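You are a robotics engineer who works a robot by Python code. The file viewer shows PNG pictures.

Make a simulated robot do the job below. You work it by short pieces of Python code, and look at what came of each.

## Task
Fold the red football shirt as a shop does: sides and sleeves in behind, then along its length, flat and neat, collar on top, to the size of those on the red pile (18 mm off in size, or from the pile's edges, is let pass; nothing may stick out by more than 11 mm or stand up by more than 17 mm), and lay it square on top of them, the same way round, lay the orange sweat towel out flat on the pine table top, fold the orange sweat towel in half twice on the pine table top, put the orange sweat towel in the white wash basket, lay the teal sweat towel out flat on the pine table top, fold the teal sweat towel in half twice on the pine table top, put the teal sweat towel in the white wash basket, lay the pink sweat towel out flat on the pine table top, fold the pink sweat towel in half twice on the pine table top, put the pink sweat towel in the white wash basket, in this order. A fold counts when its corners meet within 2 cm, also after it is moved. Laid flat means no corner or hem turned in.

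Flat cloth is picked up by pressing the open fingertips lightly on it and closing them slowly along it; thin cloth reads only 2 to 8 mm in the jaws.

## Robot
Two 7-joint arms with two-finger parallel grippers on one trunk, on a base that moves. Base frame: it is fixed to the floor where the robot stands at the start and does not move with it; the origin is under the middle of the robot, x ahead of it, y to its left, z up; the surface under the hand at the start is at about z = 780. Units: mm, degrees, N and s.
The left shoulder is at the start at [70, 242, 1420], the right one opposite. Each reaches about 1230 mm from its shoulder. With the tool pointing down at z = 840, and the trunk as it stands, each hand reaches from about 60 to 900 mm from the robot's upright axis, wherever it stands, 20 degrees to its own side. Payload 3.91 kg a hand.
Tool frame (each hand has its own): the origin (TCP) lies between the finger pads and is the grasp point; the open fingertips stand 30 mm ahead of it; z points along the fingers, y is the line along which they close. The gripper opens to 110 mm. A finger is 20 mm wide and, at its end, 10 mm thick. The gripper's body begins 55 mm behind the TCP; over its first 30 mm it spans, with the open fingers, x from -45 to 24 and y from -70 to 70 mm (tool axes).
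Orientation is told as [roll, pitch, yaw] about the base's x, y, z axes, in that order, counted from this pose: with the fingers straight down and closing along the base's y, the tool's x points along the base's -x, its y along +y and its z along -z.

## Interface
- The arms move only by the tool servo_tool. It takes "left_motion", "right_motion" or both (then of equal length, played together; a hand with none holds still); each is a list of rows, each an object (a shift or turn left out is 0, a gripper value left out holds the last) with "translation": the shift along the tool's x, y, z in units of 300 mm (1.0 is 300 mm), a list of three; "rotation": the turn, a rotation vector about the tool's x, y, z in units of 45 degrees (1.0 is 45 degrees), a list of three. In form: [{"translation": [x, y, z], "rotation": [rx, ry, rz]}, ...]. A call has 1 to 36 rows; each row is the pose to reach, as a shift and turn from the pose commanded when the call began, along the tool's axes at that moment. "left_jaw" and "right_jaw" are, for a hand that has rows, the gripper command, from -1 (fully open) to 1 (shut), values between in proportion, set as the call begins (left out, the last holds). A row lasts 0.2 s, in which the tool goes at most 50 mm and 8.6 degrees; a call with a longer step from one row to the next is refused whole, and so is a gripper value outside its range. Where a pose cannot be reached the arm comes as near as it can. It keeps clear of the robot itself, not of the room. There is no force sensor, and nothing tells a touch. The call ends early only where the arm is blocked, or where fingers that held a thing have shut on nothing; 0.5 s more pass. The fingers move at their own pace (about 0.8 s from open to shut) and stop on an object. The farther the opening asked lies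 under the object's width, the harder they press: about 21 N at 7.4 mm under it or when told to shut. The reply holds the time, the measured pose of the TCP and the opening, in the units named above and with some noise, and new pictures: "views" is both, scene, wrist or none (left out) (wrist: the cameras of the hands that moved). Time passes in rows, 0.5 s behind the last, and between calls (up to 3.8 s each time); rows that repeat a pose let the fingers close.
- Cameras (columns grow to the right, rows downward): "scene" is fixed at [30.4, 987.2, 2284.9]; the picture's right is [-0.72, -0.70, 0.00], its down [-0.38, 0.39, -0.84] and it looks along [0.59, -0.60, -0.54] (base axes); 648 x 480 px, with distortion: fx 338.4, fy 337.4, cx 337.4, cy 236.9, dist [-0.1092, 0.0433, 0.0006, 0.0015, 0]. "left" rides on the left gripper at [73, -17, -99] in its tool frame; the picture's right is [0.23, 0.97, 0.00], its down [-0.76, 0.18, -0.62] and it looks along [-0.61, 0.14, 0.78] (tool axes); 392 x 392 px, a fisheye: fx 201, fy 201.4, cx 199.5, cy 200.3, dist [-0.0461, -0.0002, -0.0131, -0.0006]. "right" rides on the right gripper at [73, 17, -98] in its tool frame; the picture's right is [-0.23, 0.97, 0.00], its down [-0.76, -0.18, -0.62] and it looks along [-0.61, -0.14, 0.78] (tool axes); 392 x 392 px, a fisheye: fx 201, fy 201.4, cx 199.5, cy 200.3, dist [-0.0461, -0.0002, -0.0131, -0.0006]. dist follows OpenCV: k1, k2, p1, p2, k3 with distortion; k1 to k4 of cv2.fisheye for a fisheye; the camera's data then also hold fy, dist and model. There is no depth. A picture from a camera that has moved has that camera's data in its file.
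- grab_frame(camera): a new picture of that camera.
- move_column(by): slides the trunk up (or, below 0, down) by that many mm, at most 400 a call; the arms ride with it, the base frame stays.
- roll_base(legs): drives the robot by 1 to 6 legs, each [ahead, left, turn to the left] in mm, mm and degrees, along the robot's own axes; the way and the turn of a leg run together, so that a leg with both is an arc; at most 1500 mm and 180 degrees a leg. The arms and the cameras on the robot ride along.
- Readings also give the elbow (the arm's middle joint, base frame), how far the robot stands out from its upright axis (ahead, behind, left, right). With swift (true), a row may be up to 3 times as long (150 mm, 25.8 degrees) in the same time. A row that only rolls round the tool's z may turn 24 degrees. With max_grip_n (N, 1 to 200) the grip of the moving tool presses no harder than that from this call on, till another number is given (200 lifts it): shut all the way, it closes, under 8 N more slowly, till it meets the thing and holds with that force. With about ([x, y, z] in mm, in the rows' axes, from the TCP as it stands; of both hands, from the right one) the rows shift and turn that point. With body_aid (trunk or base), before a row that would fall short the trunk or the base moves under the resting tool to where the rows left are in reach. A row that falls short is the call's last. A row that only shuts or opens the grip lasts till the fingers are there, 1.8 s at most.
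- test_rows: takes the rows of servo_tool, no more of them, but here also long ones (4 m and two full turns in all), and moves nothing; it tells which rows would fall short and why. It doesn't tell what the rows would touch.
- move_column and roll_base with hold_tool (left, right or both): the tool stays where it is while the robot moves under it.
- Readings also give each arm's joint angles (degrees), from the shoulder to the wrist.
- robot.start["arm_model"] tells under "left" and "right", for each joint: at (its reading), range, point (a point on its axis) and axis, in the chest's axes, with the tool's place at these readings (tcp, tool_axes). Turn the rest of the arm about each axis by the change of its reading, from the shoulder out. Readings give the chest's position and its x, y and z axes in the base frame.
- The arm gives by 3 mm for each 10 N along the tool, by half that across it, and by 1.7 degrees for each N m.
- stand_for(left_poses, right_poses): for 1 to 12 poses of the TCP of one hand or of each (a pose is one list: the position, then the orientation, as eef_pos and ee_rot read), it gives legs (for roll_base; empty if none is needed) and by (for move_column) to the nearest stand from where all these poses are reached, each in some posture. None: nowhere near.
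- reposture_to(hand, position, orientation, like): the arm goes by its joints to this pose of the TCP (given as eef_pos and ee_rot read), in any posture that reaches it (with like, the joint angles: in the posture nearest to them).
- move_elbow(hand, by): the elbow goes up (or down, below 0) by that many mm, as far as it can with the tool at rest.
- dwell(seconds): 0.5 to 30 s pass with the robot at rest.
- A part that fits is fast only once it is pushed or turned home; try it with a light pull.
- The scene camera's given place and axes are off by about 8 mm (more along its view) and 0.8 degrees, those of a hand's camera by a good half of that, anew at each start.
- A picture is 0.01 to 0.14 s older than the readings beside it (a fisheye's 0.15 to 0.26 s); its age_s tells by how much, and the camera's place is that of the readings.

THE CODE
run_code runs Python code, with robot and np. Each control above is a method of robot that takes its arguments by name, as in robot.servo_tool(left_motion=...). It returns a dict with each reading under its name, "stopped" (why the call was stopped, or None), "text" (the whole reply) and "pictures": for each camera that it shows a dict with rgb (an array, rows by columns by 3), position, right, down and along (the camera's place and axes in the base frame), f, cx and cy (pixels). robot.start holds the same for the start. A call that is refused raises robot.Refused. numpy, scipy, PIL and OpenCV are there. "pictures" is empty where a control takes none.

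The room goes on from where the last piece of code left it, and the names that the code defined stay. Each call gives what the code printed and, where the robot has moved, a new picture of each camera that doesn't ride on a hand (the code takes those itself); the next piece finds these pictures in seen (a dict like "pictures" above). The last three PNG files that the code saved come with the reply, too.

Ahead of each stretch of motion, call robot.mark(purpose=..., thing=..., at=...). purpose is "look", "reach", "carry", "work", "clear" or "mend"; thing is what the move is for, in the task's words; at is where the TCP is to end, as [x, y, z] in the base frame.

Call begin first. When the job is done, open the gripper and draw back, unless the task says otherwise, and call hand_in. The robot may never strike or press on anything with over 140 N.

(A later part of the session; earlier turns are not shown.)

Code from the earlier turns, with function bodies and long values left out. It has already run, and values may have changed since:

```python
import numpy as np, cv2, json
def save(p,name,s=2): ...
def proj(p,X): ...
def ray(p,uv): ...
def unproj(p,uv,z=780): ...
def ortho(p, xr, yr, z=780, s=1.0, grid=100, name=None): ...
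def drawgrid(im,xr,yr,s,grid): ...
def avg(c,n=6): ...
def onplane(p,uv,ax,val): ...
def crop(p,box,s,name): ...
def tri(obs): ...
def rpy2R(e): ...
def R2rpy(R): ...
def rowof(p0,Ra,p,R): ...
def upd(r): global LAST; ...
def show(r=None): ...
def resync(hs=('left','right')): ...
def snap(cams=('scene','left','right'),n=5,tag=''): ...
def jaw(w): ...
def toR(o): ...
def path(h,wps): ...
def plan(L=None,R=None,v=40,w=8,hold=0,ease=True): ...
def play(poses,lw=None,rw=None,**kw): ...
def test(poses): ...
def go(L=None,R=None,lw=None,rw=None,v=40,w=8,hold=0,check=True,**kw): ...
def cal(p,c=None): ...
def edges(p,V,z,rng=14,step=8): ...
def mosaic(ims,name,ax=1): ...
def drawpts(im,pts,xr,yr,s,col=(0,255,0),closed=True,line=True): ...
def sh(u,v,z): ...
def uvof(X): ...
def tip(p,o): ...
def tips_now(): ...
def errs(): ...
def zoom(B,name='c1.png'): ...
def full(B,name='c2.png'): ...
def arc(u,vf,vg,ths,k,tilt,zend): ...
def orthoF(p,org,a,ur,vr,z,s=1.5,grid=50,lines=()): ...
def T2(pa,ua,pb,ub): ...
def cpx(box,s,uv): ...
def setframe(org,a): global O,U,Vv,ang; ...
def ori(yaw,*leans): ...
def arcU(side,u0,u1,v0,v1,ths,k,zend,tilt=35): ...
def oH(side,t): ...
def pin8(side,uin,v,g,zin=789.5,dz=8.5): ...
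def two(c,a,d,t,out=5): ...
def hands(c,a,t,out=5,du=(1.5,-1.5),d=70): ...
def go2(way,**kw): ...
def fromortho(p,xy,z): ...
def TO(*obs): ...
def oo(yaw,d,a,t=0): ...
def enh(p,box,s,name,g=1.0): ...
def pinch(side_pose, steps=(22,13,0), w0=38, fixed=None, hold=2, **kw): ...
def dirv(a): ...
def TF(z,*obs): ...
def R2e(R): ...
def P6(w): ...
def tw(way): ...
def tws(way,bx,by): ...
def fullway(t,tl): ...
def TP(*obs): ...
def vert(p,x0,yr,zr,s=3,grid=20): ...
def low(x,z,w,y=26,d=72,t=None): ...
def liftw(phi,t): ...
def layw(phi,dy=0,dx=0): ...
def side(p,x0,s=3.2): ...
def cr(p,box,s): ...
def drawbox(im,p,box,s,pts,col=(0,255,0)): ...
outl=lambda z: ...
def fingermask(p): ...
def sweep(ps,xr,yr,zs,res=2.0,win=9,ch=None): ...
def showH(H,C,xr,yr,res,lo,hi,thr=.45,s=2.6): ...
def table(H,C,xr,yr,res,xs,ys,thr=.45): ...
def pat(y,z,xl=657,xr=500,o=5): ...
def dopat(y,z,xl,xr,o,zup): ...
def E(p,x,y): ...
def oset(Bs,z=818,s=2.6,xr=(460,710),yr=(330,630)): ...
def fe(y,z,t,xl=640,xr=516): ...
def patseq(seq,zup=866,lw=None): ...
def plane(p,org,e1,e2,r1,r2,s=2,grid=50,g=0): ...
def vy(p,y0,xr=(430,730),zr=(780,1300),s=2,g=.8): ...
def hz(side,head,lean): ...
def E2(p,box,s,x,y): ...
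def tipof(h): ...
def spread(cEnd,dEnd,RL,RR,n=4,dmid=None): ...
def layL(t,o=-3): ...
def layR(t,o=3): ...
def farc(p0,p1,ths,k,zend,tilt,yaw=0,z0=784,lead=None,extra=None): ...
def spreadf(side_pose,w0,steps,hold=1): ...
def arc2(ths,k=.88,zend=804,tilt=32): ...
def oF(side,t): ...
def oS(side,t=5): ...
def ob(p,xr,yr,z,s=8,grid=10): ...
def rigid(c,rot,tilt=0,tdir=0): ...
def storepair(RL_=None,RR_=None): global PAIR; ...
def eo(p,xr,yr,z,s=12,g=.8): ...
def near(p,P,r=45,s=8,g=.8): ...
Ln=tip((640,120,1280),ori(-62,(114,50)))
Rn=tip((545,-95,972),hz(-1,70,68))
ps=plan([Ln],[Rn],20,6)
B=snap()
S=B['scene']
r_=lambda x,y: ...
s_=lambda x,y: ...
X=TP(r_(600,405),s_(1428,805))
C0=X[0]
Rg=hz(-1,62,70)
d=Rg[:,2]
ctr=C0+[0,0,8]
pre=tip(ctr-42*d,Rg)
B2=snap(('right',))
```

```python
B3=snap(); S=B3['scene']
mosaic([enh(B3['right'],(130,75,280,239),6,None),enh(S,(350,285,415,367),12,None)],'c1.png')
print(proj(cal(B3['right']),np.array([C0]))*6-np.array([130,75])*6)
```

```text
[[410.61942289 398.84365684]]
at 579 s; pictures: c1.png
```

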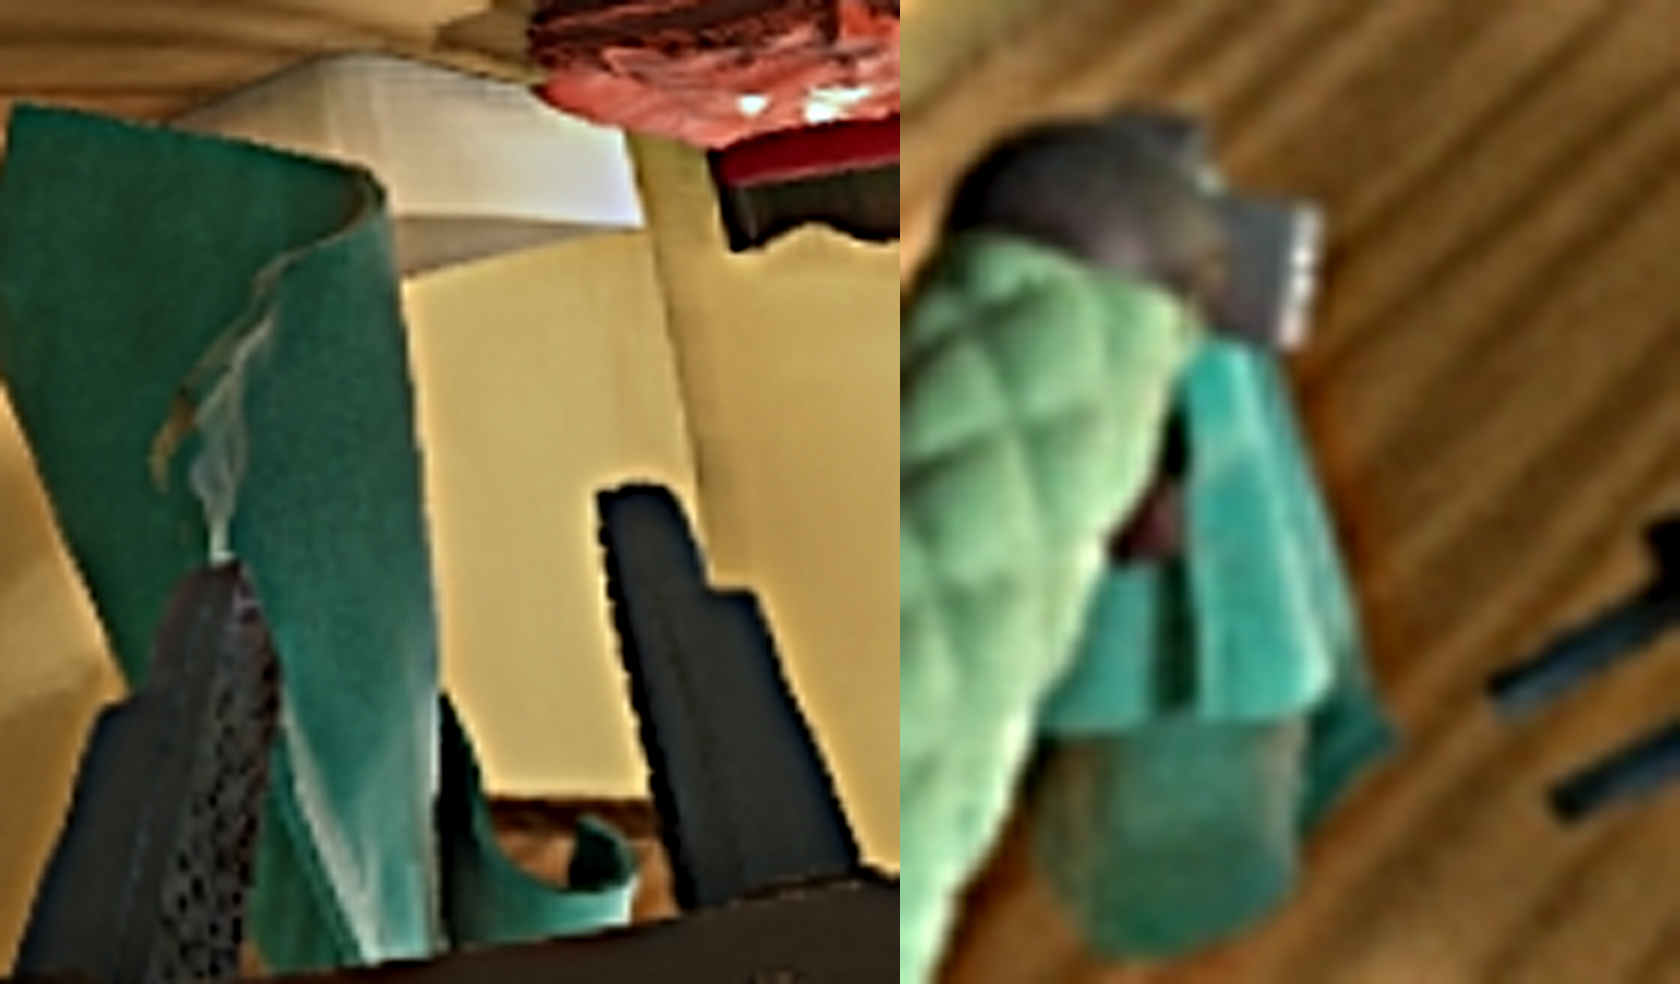

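```python
ims=[]
for t in(3,0.6,0.6):
    upd(robot.dwell(seconds=t)); b=snap(('right',),n=2); ims.append(enh(b['right'],(130,75,250,239),5,None))
mosaic(ims,'c1.png')
```

```text
at 584 s; pictures: scene, c1.png
```

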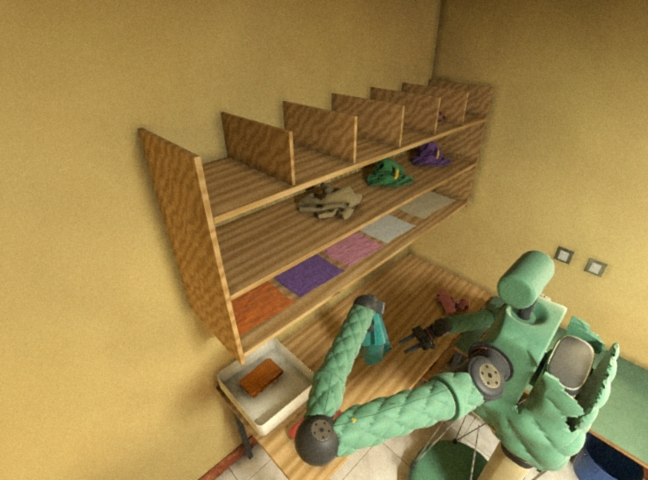

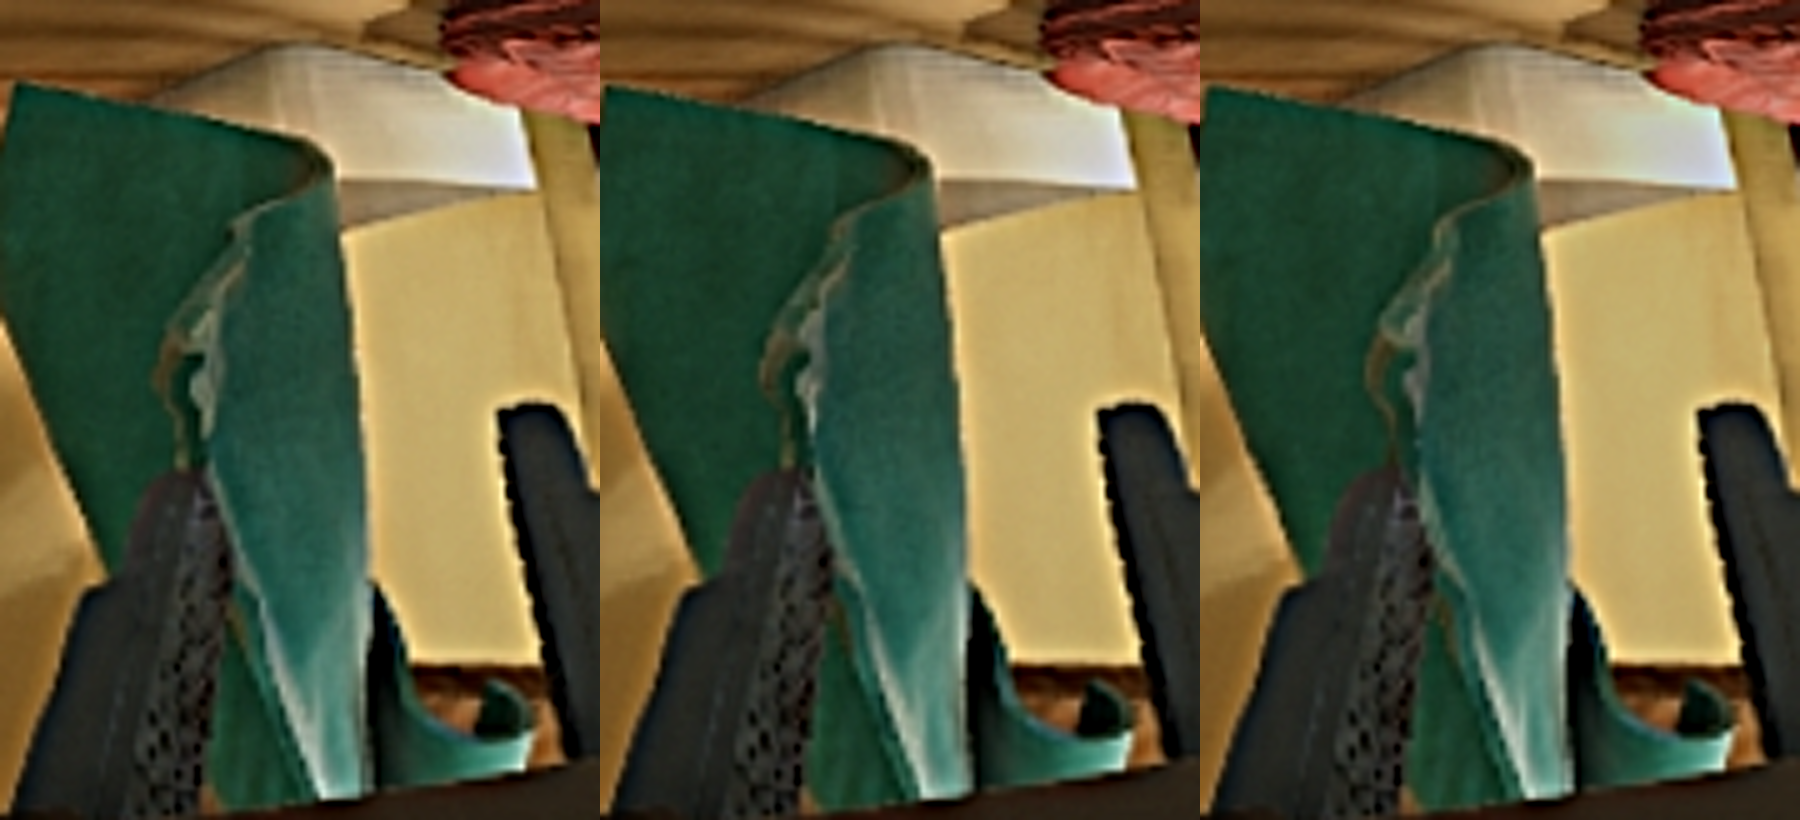

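```python
B3=snap(); S=B3['scene']
mosaic([enh(B3['right'],(130,75,280,239),6,None),enh(S,(350,285,415,367),12,None)],'c1.png')
r_=lambda x,y:E2(B3['right'],(130,75),6,x,y); s_=lambda x,y:E2(S,(350,285),12,x-900,y)
print(TP(r_(220,410),s_(1405,755)),TP(r_(285,265),s_(1305,845)))
```

```text
(array([584.4,  18. , 952.3]), np.float64(0.8)) (array([598.4,  62.3, 925.2]), np.float64(0.0))
at 584 s; pictures: c1.png
```

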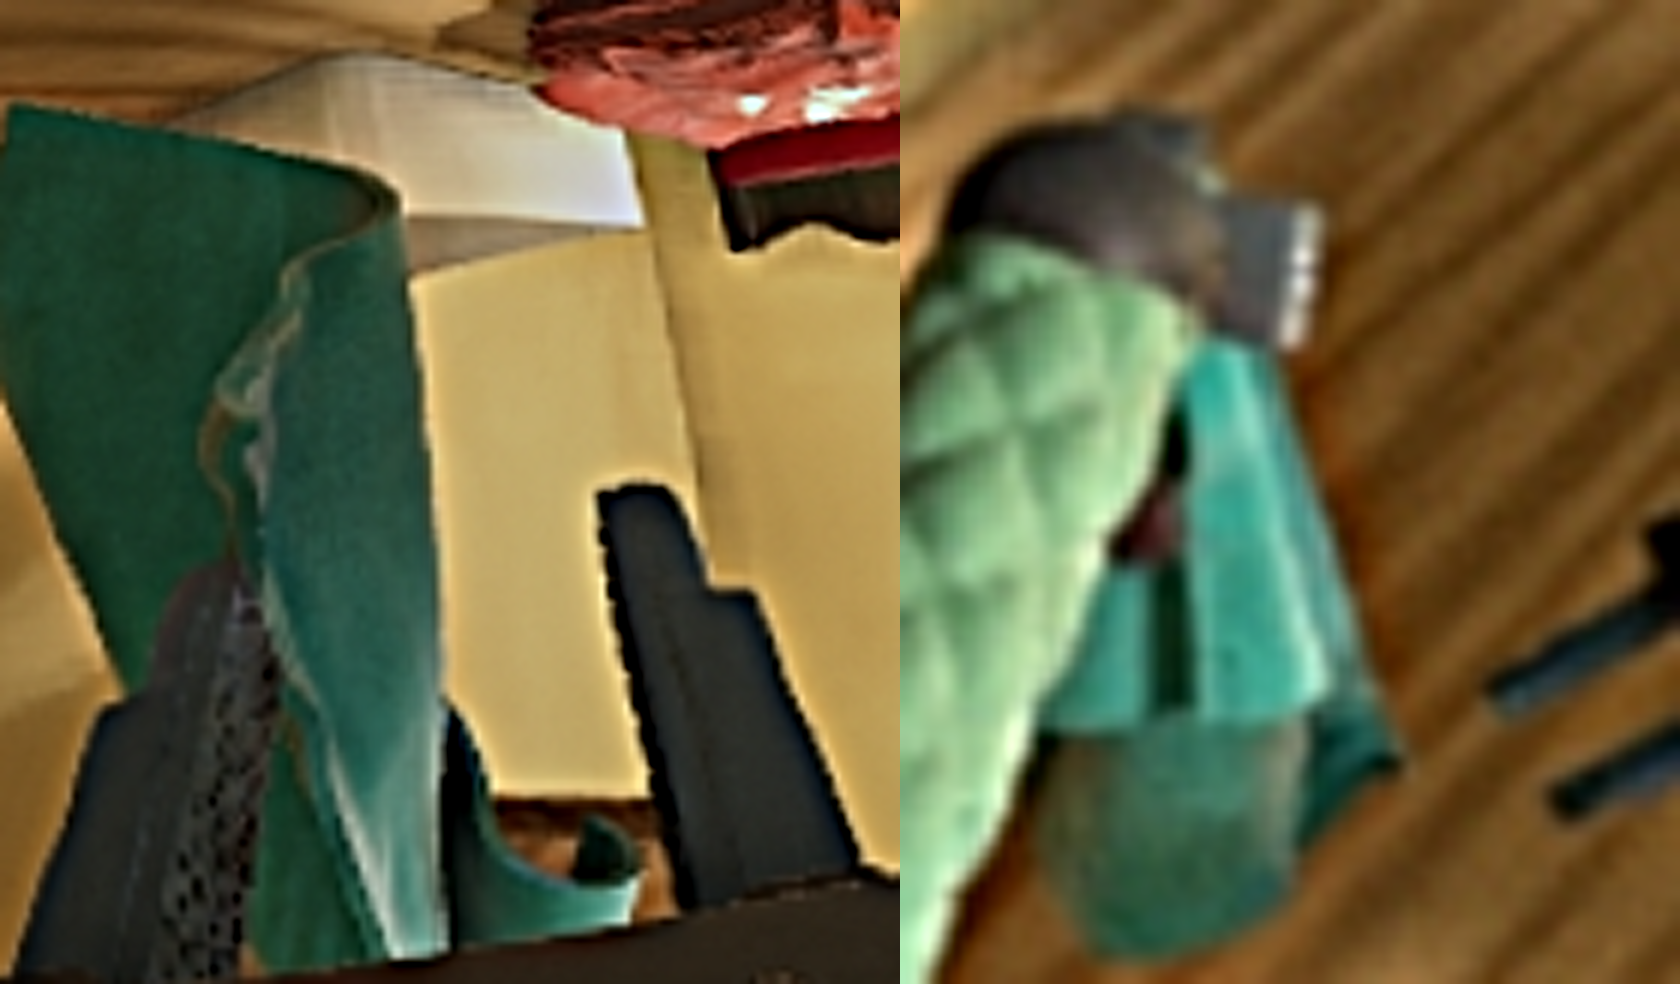

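```python
C0=np.array([584,18,952.]); Rg=hz(-1,70,66); d=Rg[:,2]
ctr=C0-9*Rg[:,0]
go(R=[tip(ctr-28*d,Rg)],v=20); show()
B4=snap(('right',))
mosaic([enh(b['right'],(130,75,280,239),6,None) for b in(B3,B4)],'c1.png')
print(proj(cal(B4['right']),np.array([C0]))*6-np.array([130,75])*6)
```

```text
left [630.8, 143.0, 1298.4] [-4.8, -49.9, -59.9] w 3.0 cmd [ 630.7  141.  1299.3] [ -4.8 -49.8 -59.8] elb [333.0, 719.0, 1430.0] q [115.8, 70.5, -107.0, 138.8, 99.7, -38.5, 5.3]
right [567.4, -27.4, 983.2] [-0.1, -65.8, 69.9] w 44.8 cmd [567.1 -28.4 983.8] [ -0. -66.  70.] elb [316.0, -654.0, 1017.0] q [26.0, 49.5, -60.4, 135.1, 43.8, -32.4, 2.6]
t 584.8 stopped None base [64.1, -21.8, 0.0] chest [73.9, -19.5, 1345.9]
[[409.30602509 428.30764619]]
at 585 s; pictures: scene, c1.png
```

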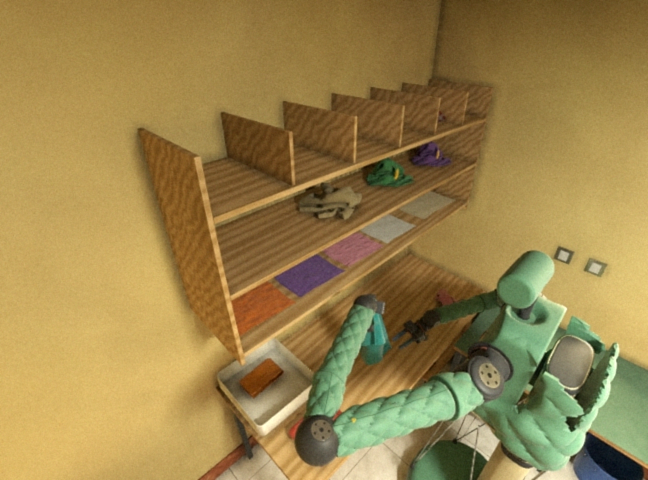

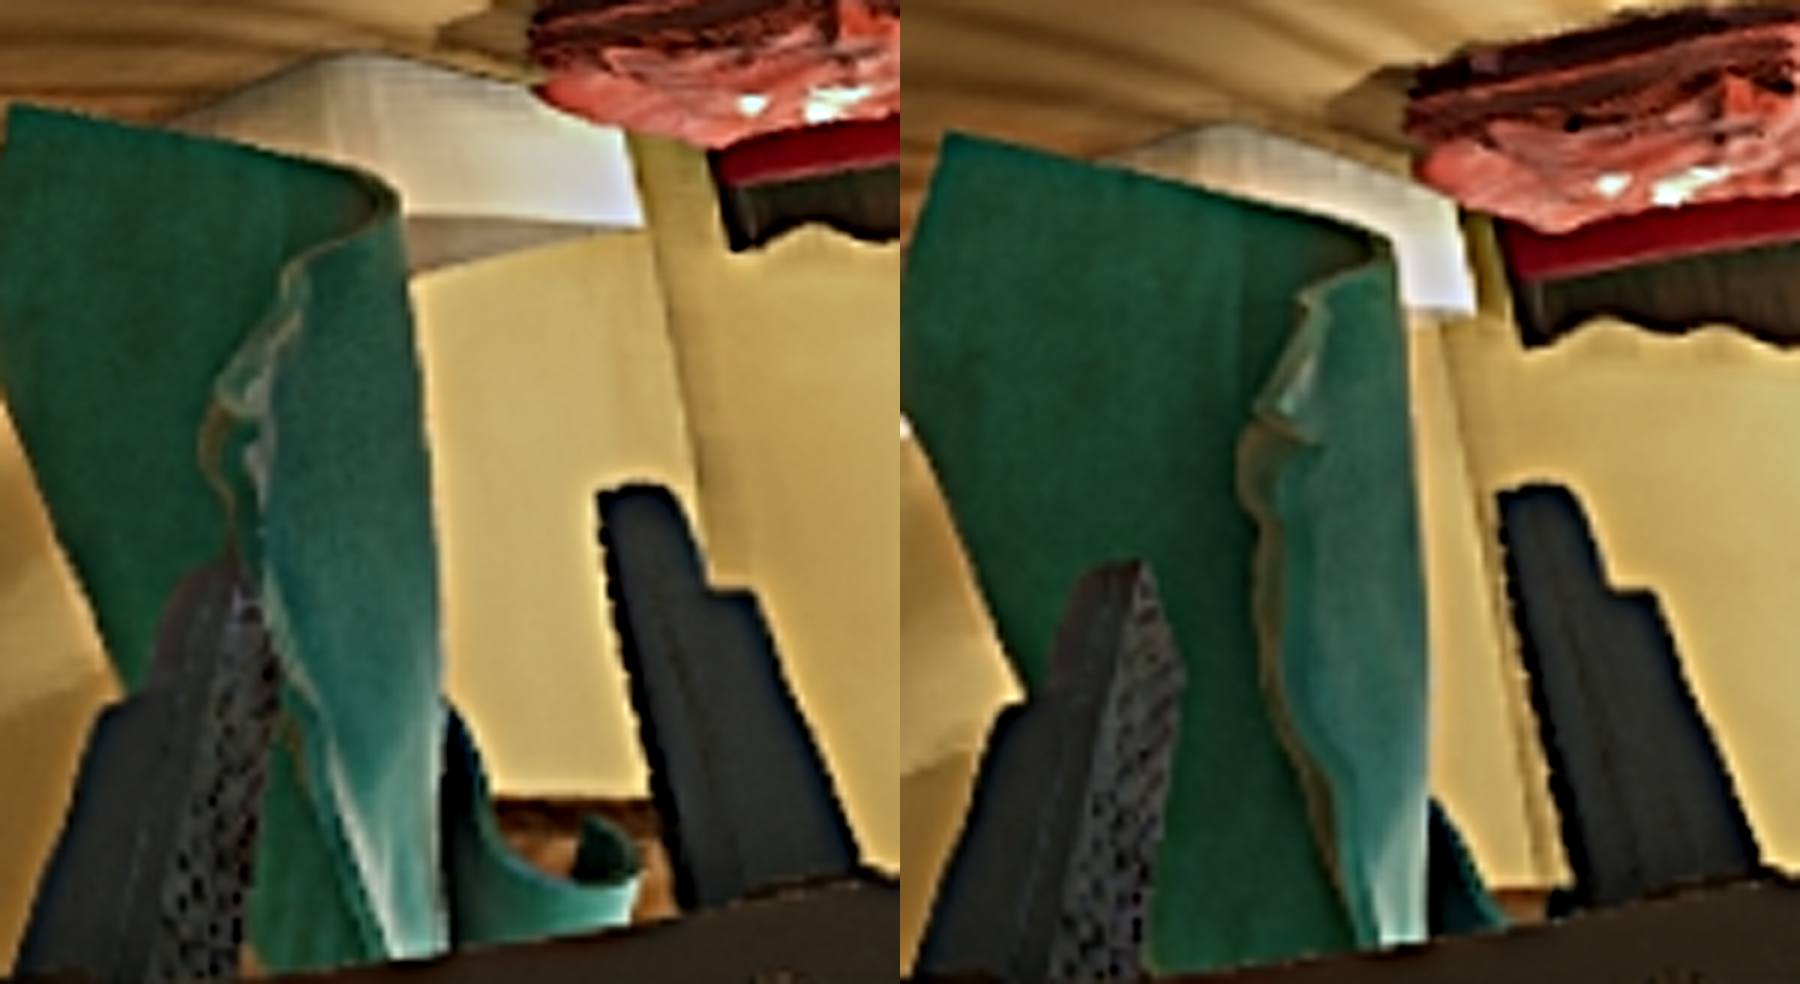

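```python
fin=tip(ctr+23*d,Rg)
go(R=[fin],v=18)
B5=snap(('right',))
go(R=[fin],rw=0,check=False); show()
B6=snap(('right',))
mosaic([enh(b['right'],(130,95,280,239),6,None) for b in(B5,B6)],'c1.png')
```

```text
left [630.9, 142.9, 1298.4] [-4.8, -49.9, -59.9] w 3.0 cmd [ 630.7  141.  1299.3] [ -4.8 -49.8 -59.8] elb [334.0, 719.0, 1430.0] q [115.8, 70.4, -107.0, 138.8, 99.6, -38.5, 5.4]
right [583.1, 16.6, 962.1] [-0.5, -66.1, 70.3] w 3.0 cmd [583.1  15.4 963.1] [  0. -66.  70.] elb [334.0, -610.0, 980.0] q [26.0, 43.1, -61.5, 130.9, 40.7, -34.0, 2.5]
t 587.4 stopped None base [64.1, -21.8, 0.0] chest [74.0, -19.2, 1345.9]
at 587 s; pictures: scene, c1.png
```

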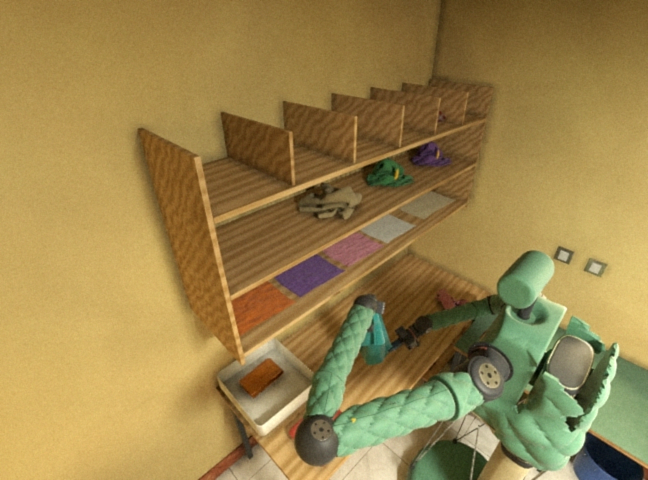

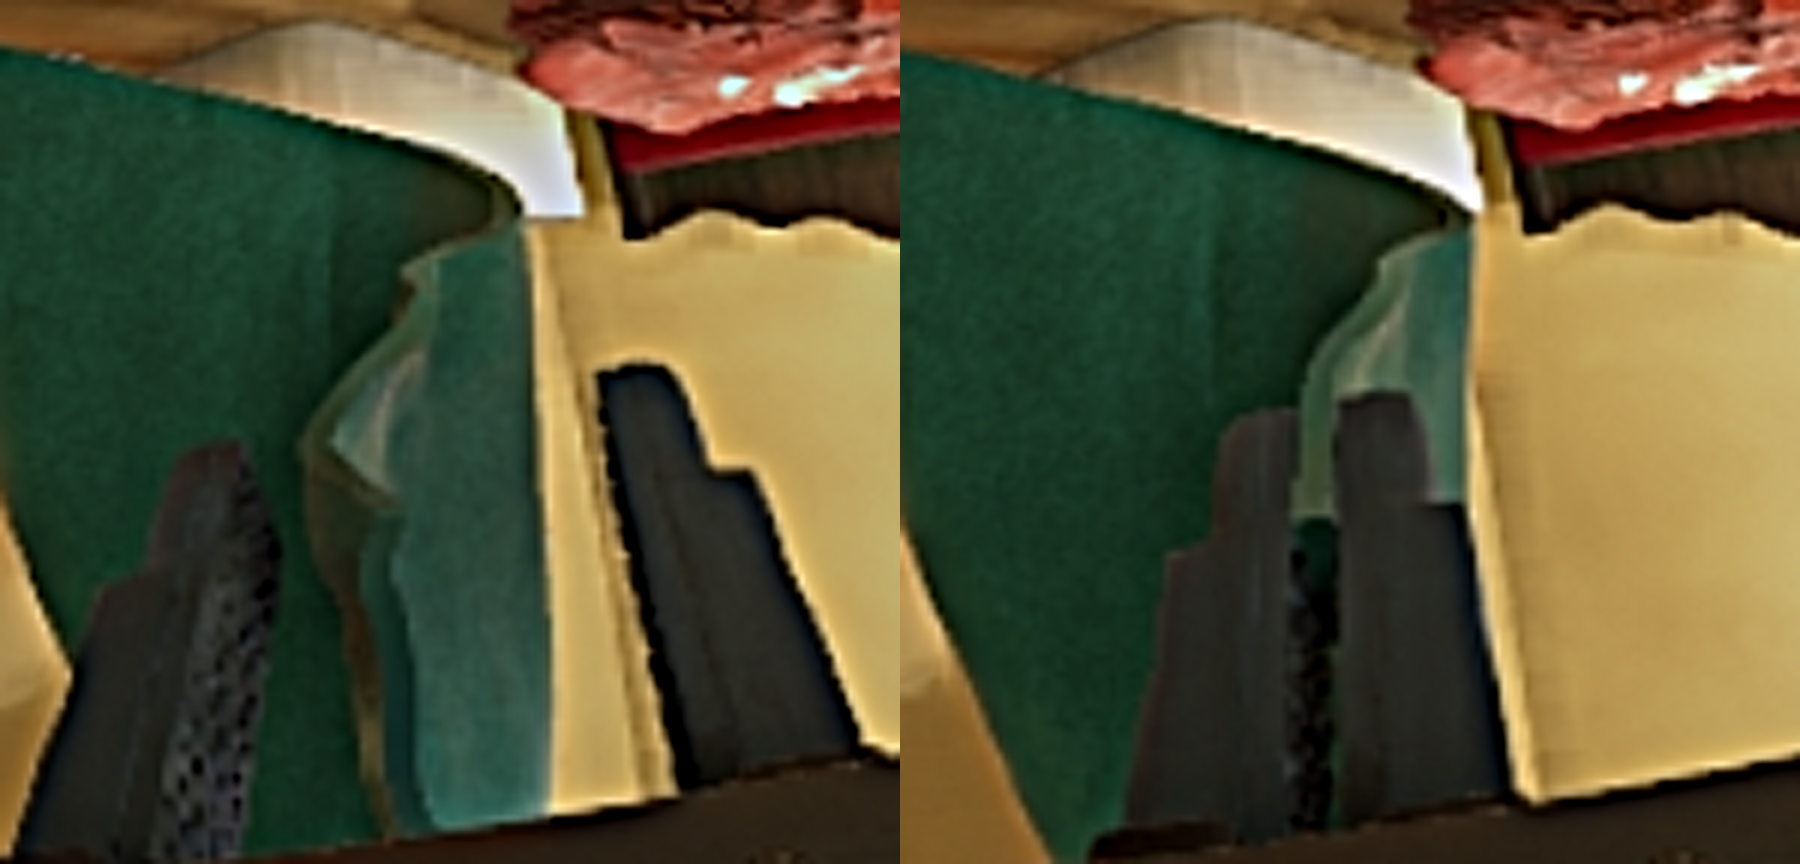

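```python
robot.mark(purpose='work',thing='teal sweat towel: spread it between the hands',at=[560,160,1150])
way=spread((560,-15,1125),(0,352,0),ori(-90,(90,28)),ori(90,(-90,28)))
go2(way,v=36,w=8); show()
B=snap(); full(B)
crop(B['scene'],(330,260,480,400),7,'c1.png')
```

```text
left [559.7, 175.4, 1150.2] [0.0, -27.8, -90.0] w 3.0 cmd [ 560.   175.1 1151.5] [ -0. -28. -90.] elb [351.0, 715.0, 1406.0] q [109.3, 69.3, -115.1, 141.1, 99.4, -54.3, -23.9]
right [560.3, -205.1, 1151.1] [0.2, -28.0, 89.7] w 3.0 cmd [ 560.  -205.1 1151.5] [  0. -28.  90.] elb [355.0, -748.0, 1243.0] q [60.4, 66.8, -60.9, 141.1, 93.1, -73.1, -19.6]
t 590.0 stopped None base [64.1, -21.8, 0.0] chest [74.7, -20.9, 1346.8]
at 590 s; pictures: scene, c2.png, c1.png
```

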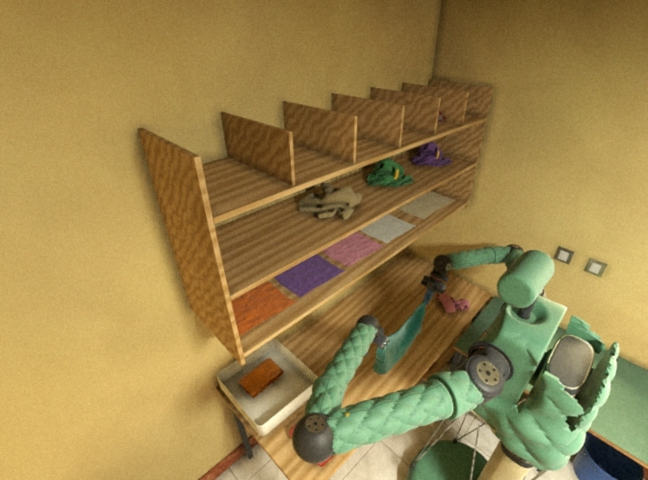

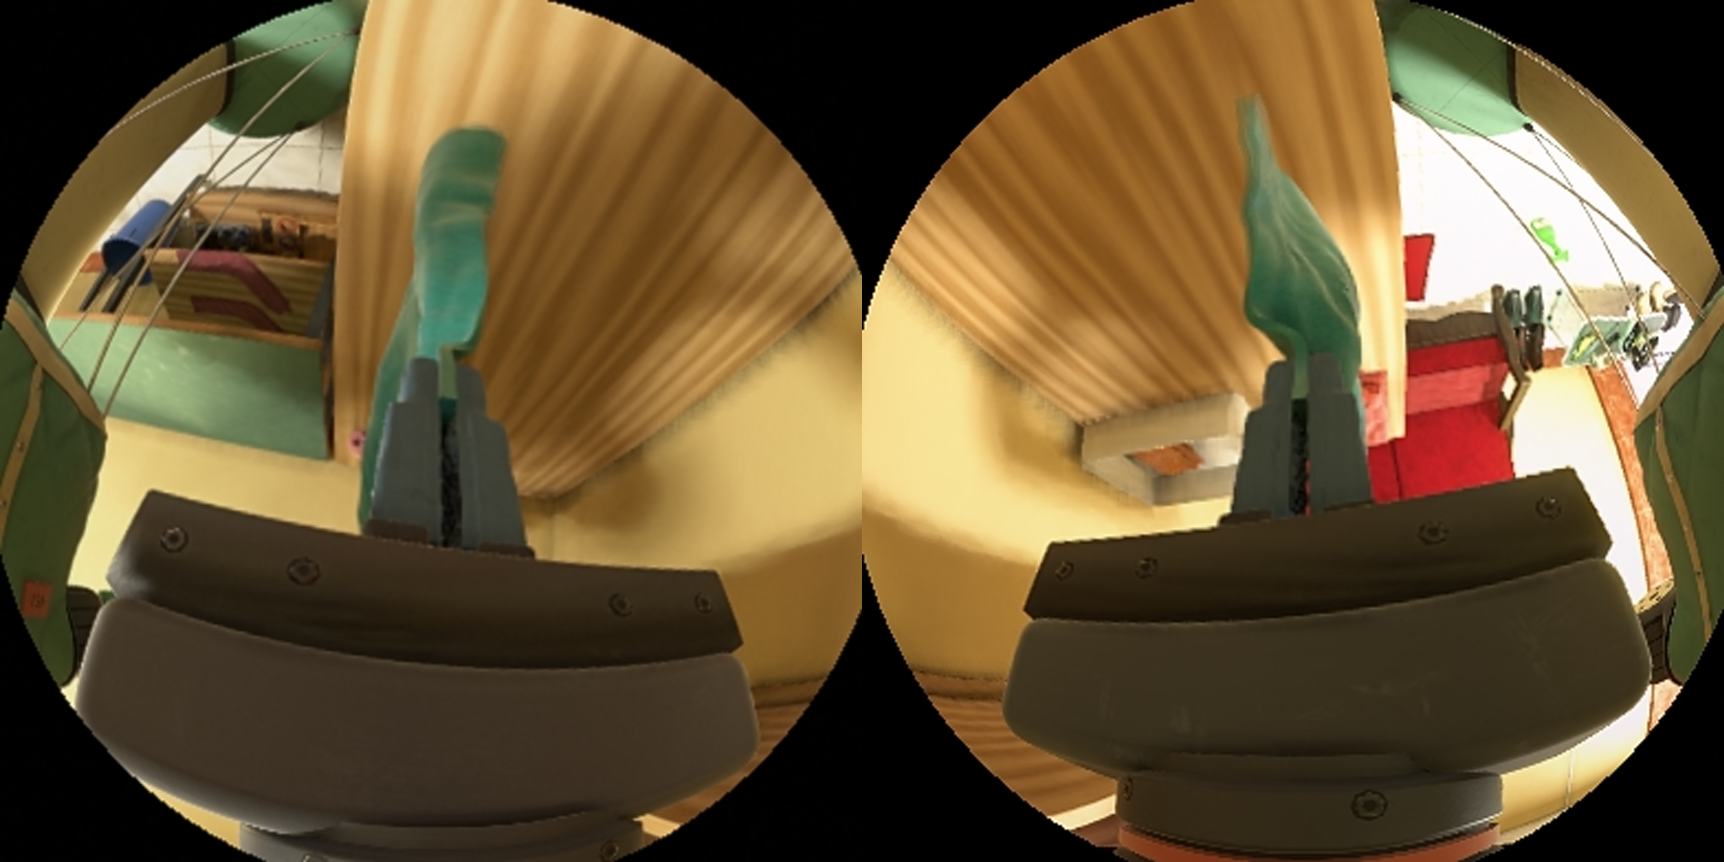

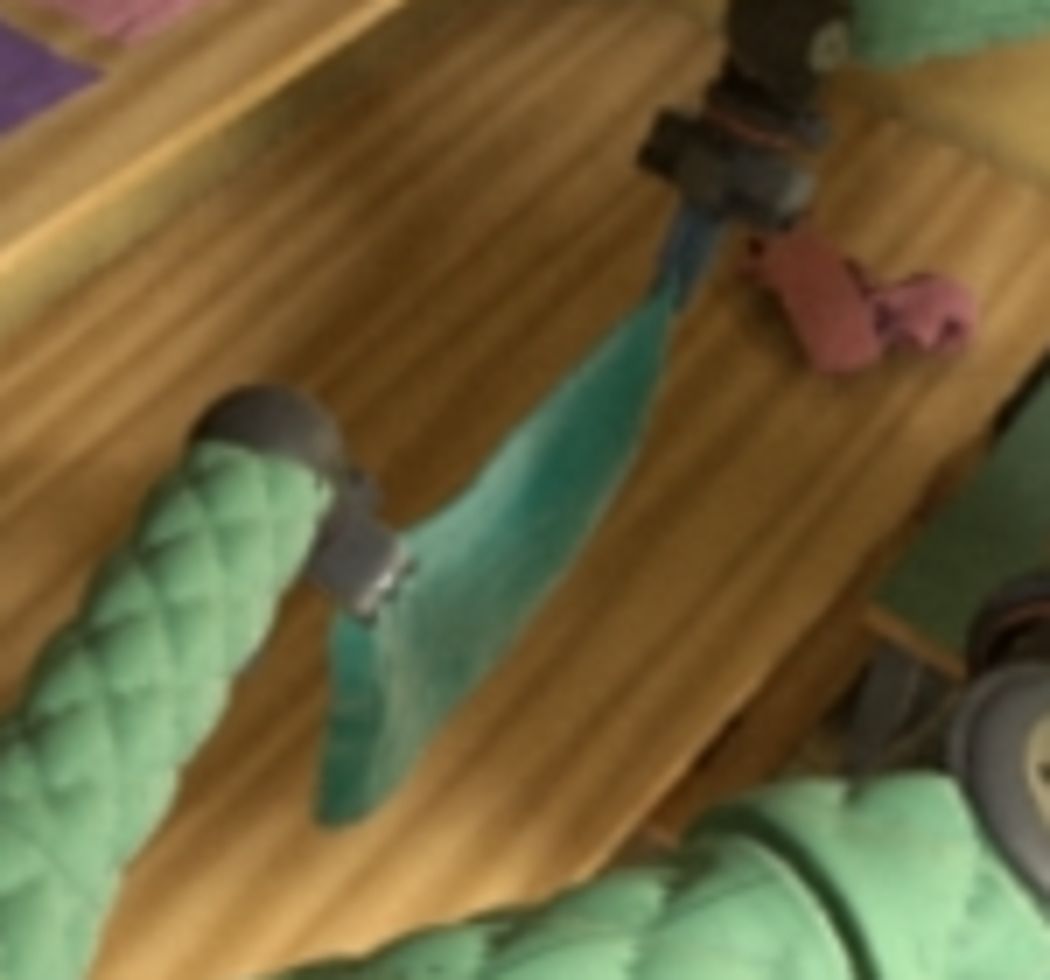

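```python
def layF(side,t,o): return ori(-90*side,(90*side,o),(0,t))
yc=-15
for o,x in((0,570),(5,570),(8,570),(0,600)):
    print(o,x,test(plan([tip((x,yc+188,1065),layF(1,6,o))],[tip((x,yc-188,1065),layF(-1,6,o))]))[:150])
```

```text
0 570 every row is in reach
5 570 every row is in reach
8 570 every row is in reach
0 600 every row is in reach
at 594 s; pictures: scene
```

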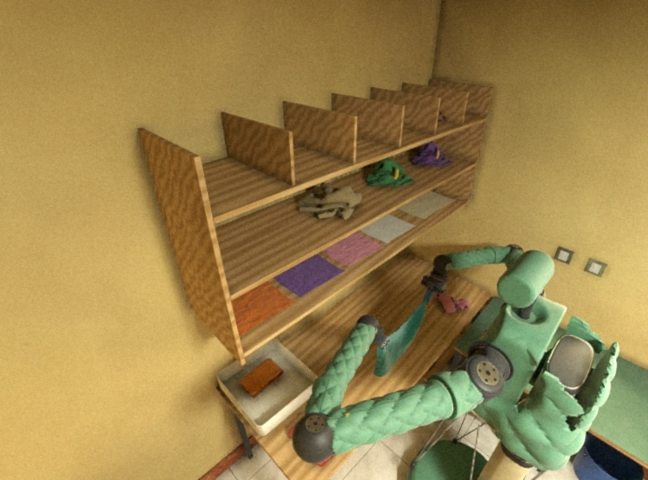

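```python
robot.mark(purpose='work',thing='teal sweat towel: lay it out flat',at=[800,yc+188,810])
go(L=[tip((562,yc+187,1062),layF(1,6,0))],R=[tip((562,yc-187,1062),layF(-1,6,0))],v=25,w=6); show()
B=snap(); full(B)
crop(B['scene'],(330,260,480,400),7,'c1.png')
```

```text
left [564.5, 173.0, 1091.4] [-6.0, 0.0, -89.9] w 3.0 cmd [ 565.1  172.  1091.8] [ -6.   0. -90.] elb [471.0, 635.0, 1448.0] q [109.9, 53.2, -121.3, 137.8, 92.6, -72.0, -9.7]
right [565.6, -201.5, 1091.2] [5.8, 0.1, 90.3] w 3.0 cmd [ 565.1 -202.  1091.8] [ 6.  0. 90.] elb [454.0, -682.1, 1217.0] q [65.8, 54.3, -72.2, 137.6, 84.3, -99.7, -9.2]
t 595.8 stopped None base [64.1, -21.8, 0.0] chest [76.8, -21.0, 1346.8]
at 596 s; pictures: scene, c2.png, c1.png
```

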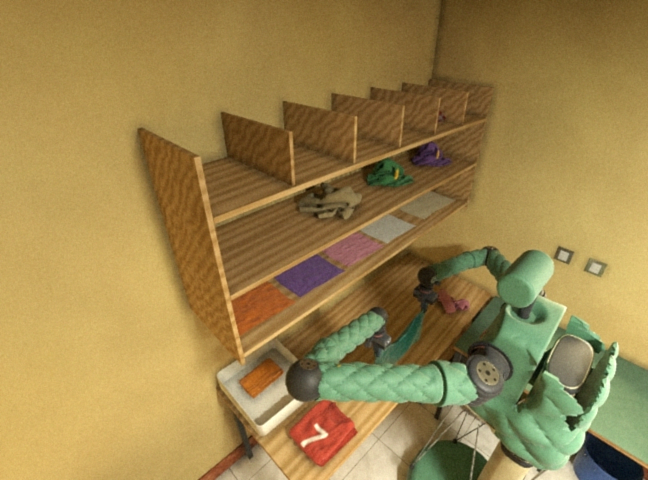

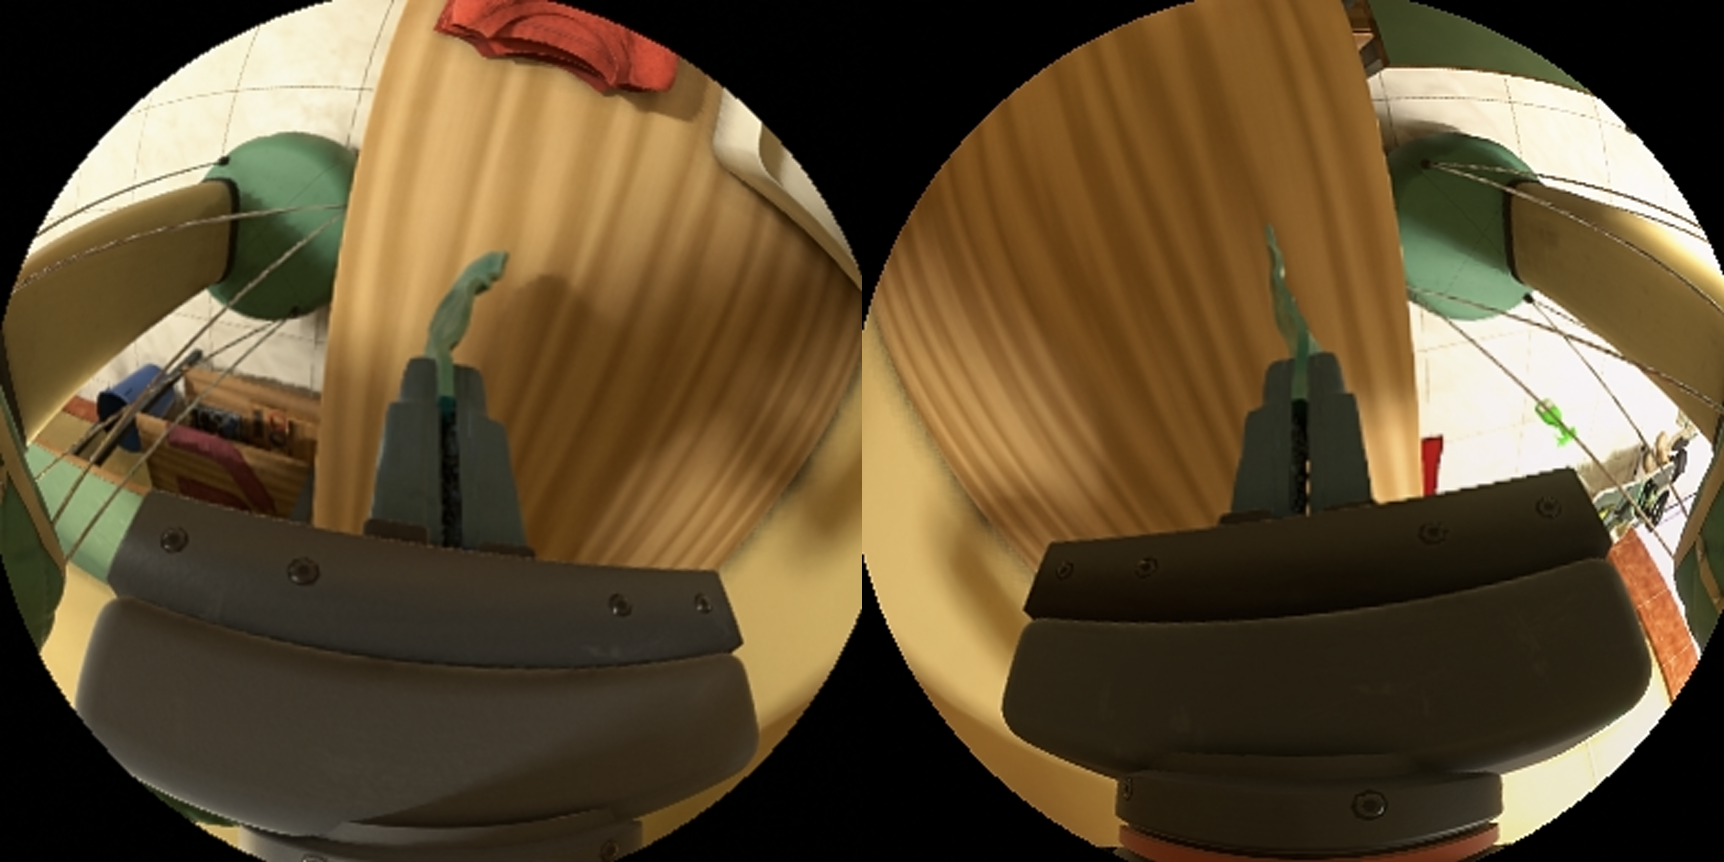

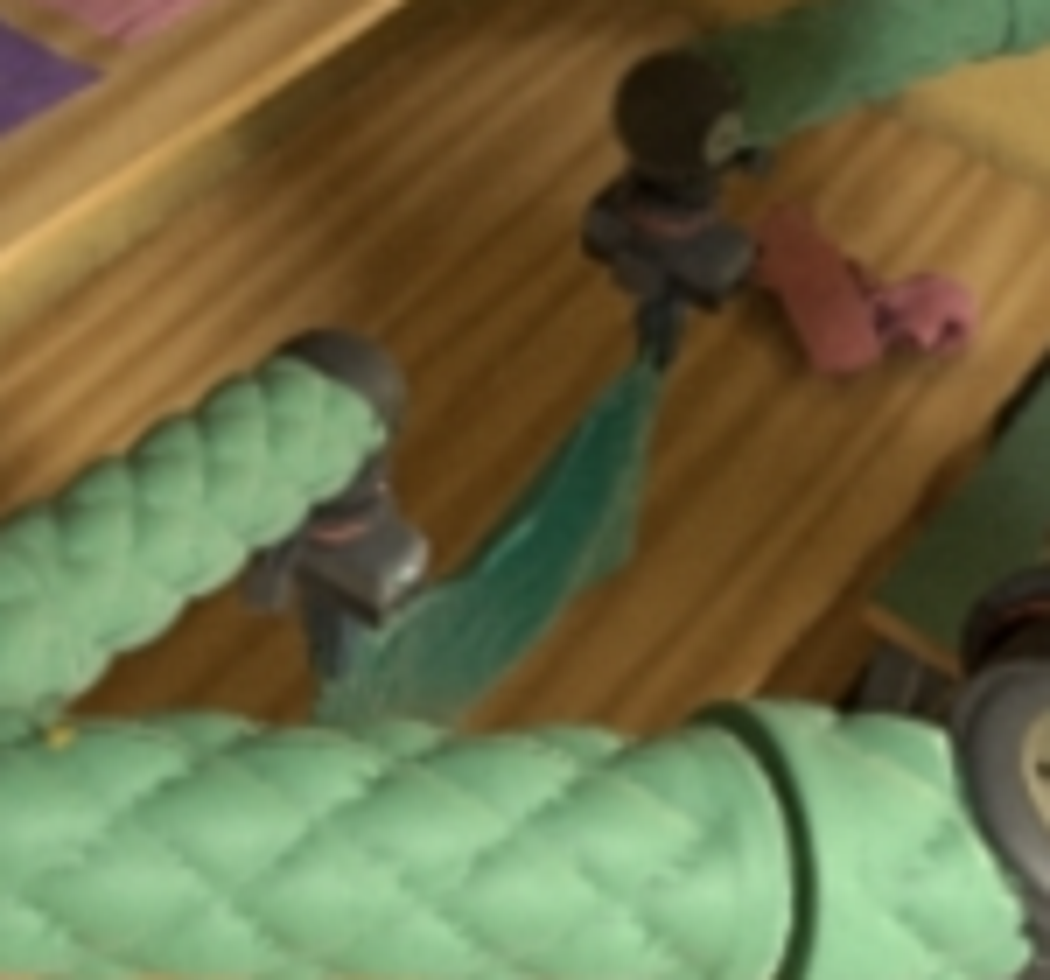

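```python
upd(robot.move_elbow(hand='left',by=-210)); show()
pts=[(572,1020,8,188),(610,968,14,189),(675,895,22,190),(750,826,30,191),(800,793,35,191),(825,787,35,191)]
way=[[tip((x,yc+hw,z),layF(1,t,-3)),tip((x,yc-hw,z),layF(-1,t,-3))] for x,z,t,hw in pts]
go2(way,v=26,w=8); show()
B=snap(); full(B)
mosaic([orthoF(B[c],(0,0),0,(480,920),(-280,280),782,s=1.2) for c in('scene','left','right')],'c1.png')
```

```text
left [565.0, 172.8, 1091.2] [-6.1, -0.2, -89.8] w 3.0 cmd [ 565.1  172.  1091.8] [ -6.   0. -90.] elb [444.0, 654.0, 1241.0] q [69.5, 56.8, -76.1, 137.7, 85.5, -96.7, -10.2]
right [565.7, -201.1, 1091.4] [5.8, 0.0, 90.3] w 3.0 cmd [ 565.1 -202.  1091.8] [ 6.  0. 90.] elb [454.0, -683.0, 1219.0] q [66.3, 54.4, -72.6, 137.5, 84.5, -99.4, -9.3]
t 600.0 stopped None base [64.1, -21.8, 0.0] chest [76.0, -20.6, 1346.0]
left [840.9, 174.9, 811.9] [-35.0, 2.5, -91.6] w 3.0 cmd [842.2 174.4 811.5] [-35.    2.5 -91.7] elb [566.0, 463.0, 1123.0] q [62.1, 30.4, -84.4, 71.6, 90.3, -102.3, -48.7]
right [841.5, -203.4, 811.9] [35.2, 2.3, 91.7] w 3.0 cmd [ 842.2 -204.4  811.5] [35.   2.5 91.7] elb [564.0, -495.0, 1109.0] q [60.4, 29.2, -81.2, 71.1, 88.3, -104.0, -48.2]
t 603.9 stopped None base [64.0, -21.8, 0.0] chest [78.4, -20.8, 1345.6]
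at 604 s; pictures: scene, c2.png
```

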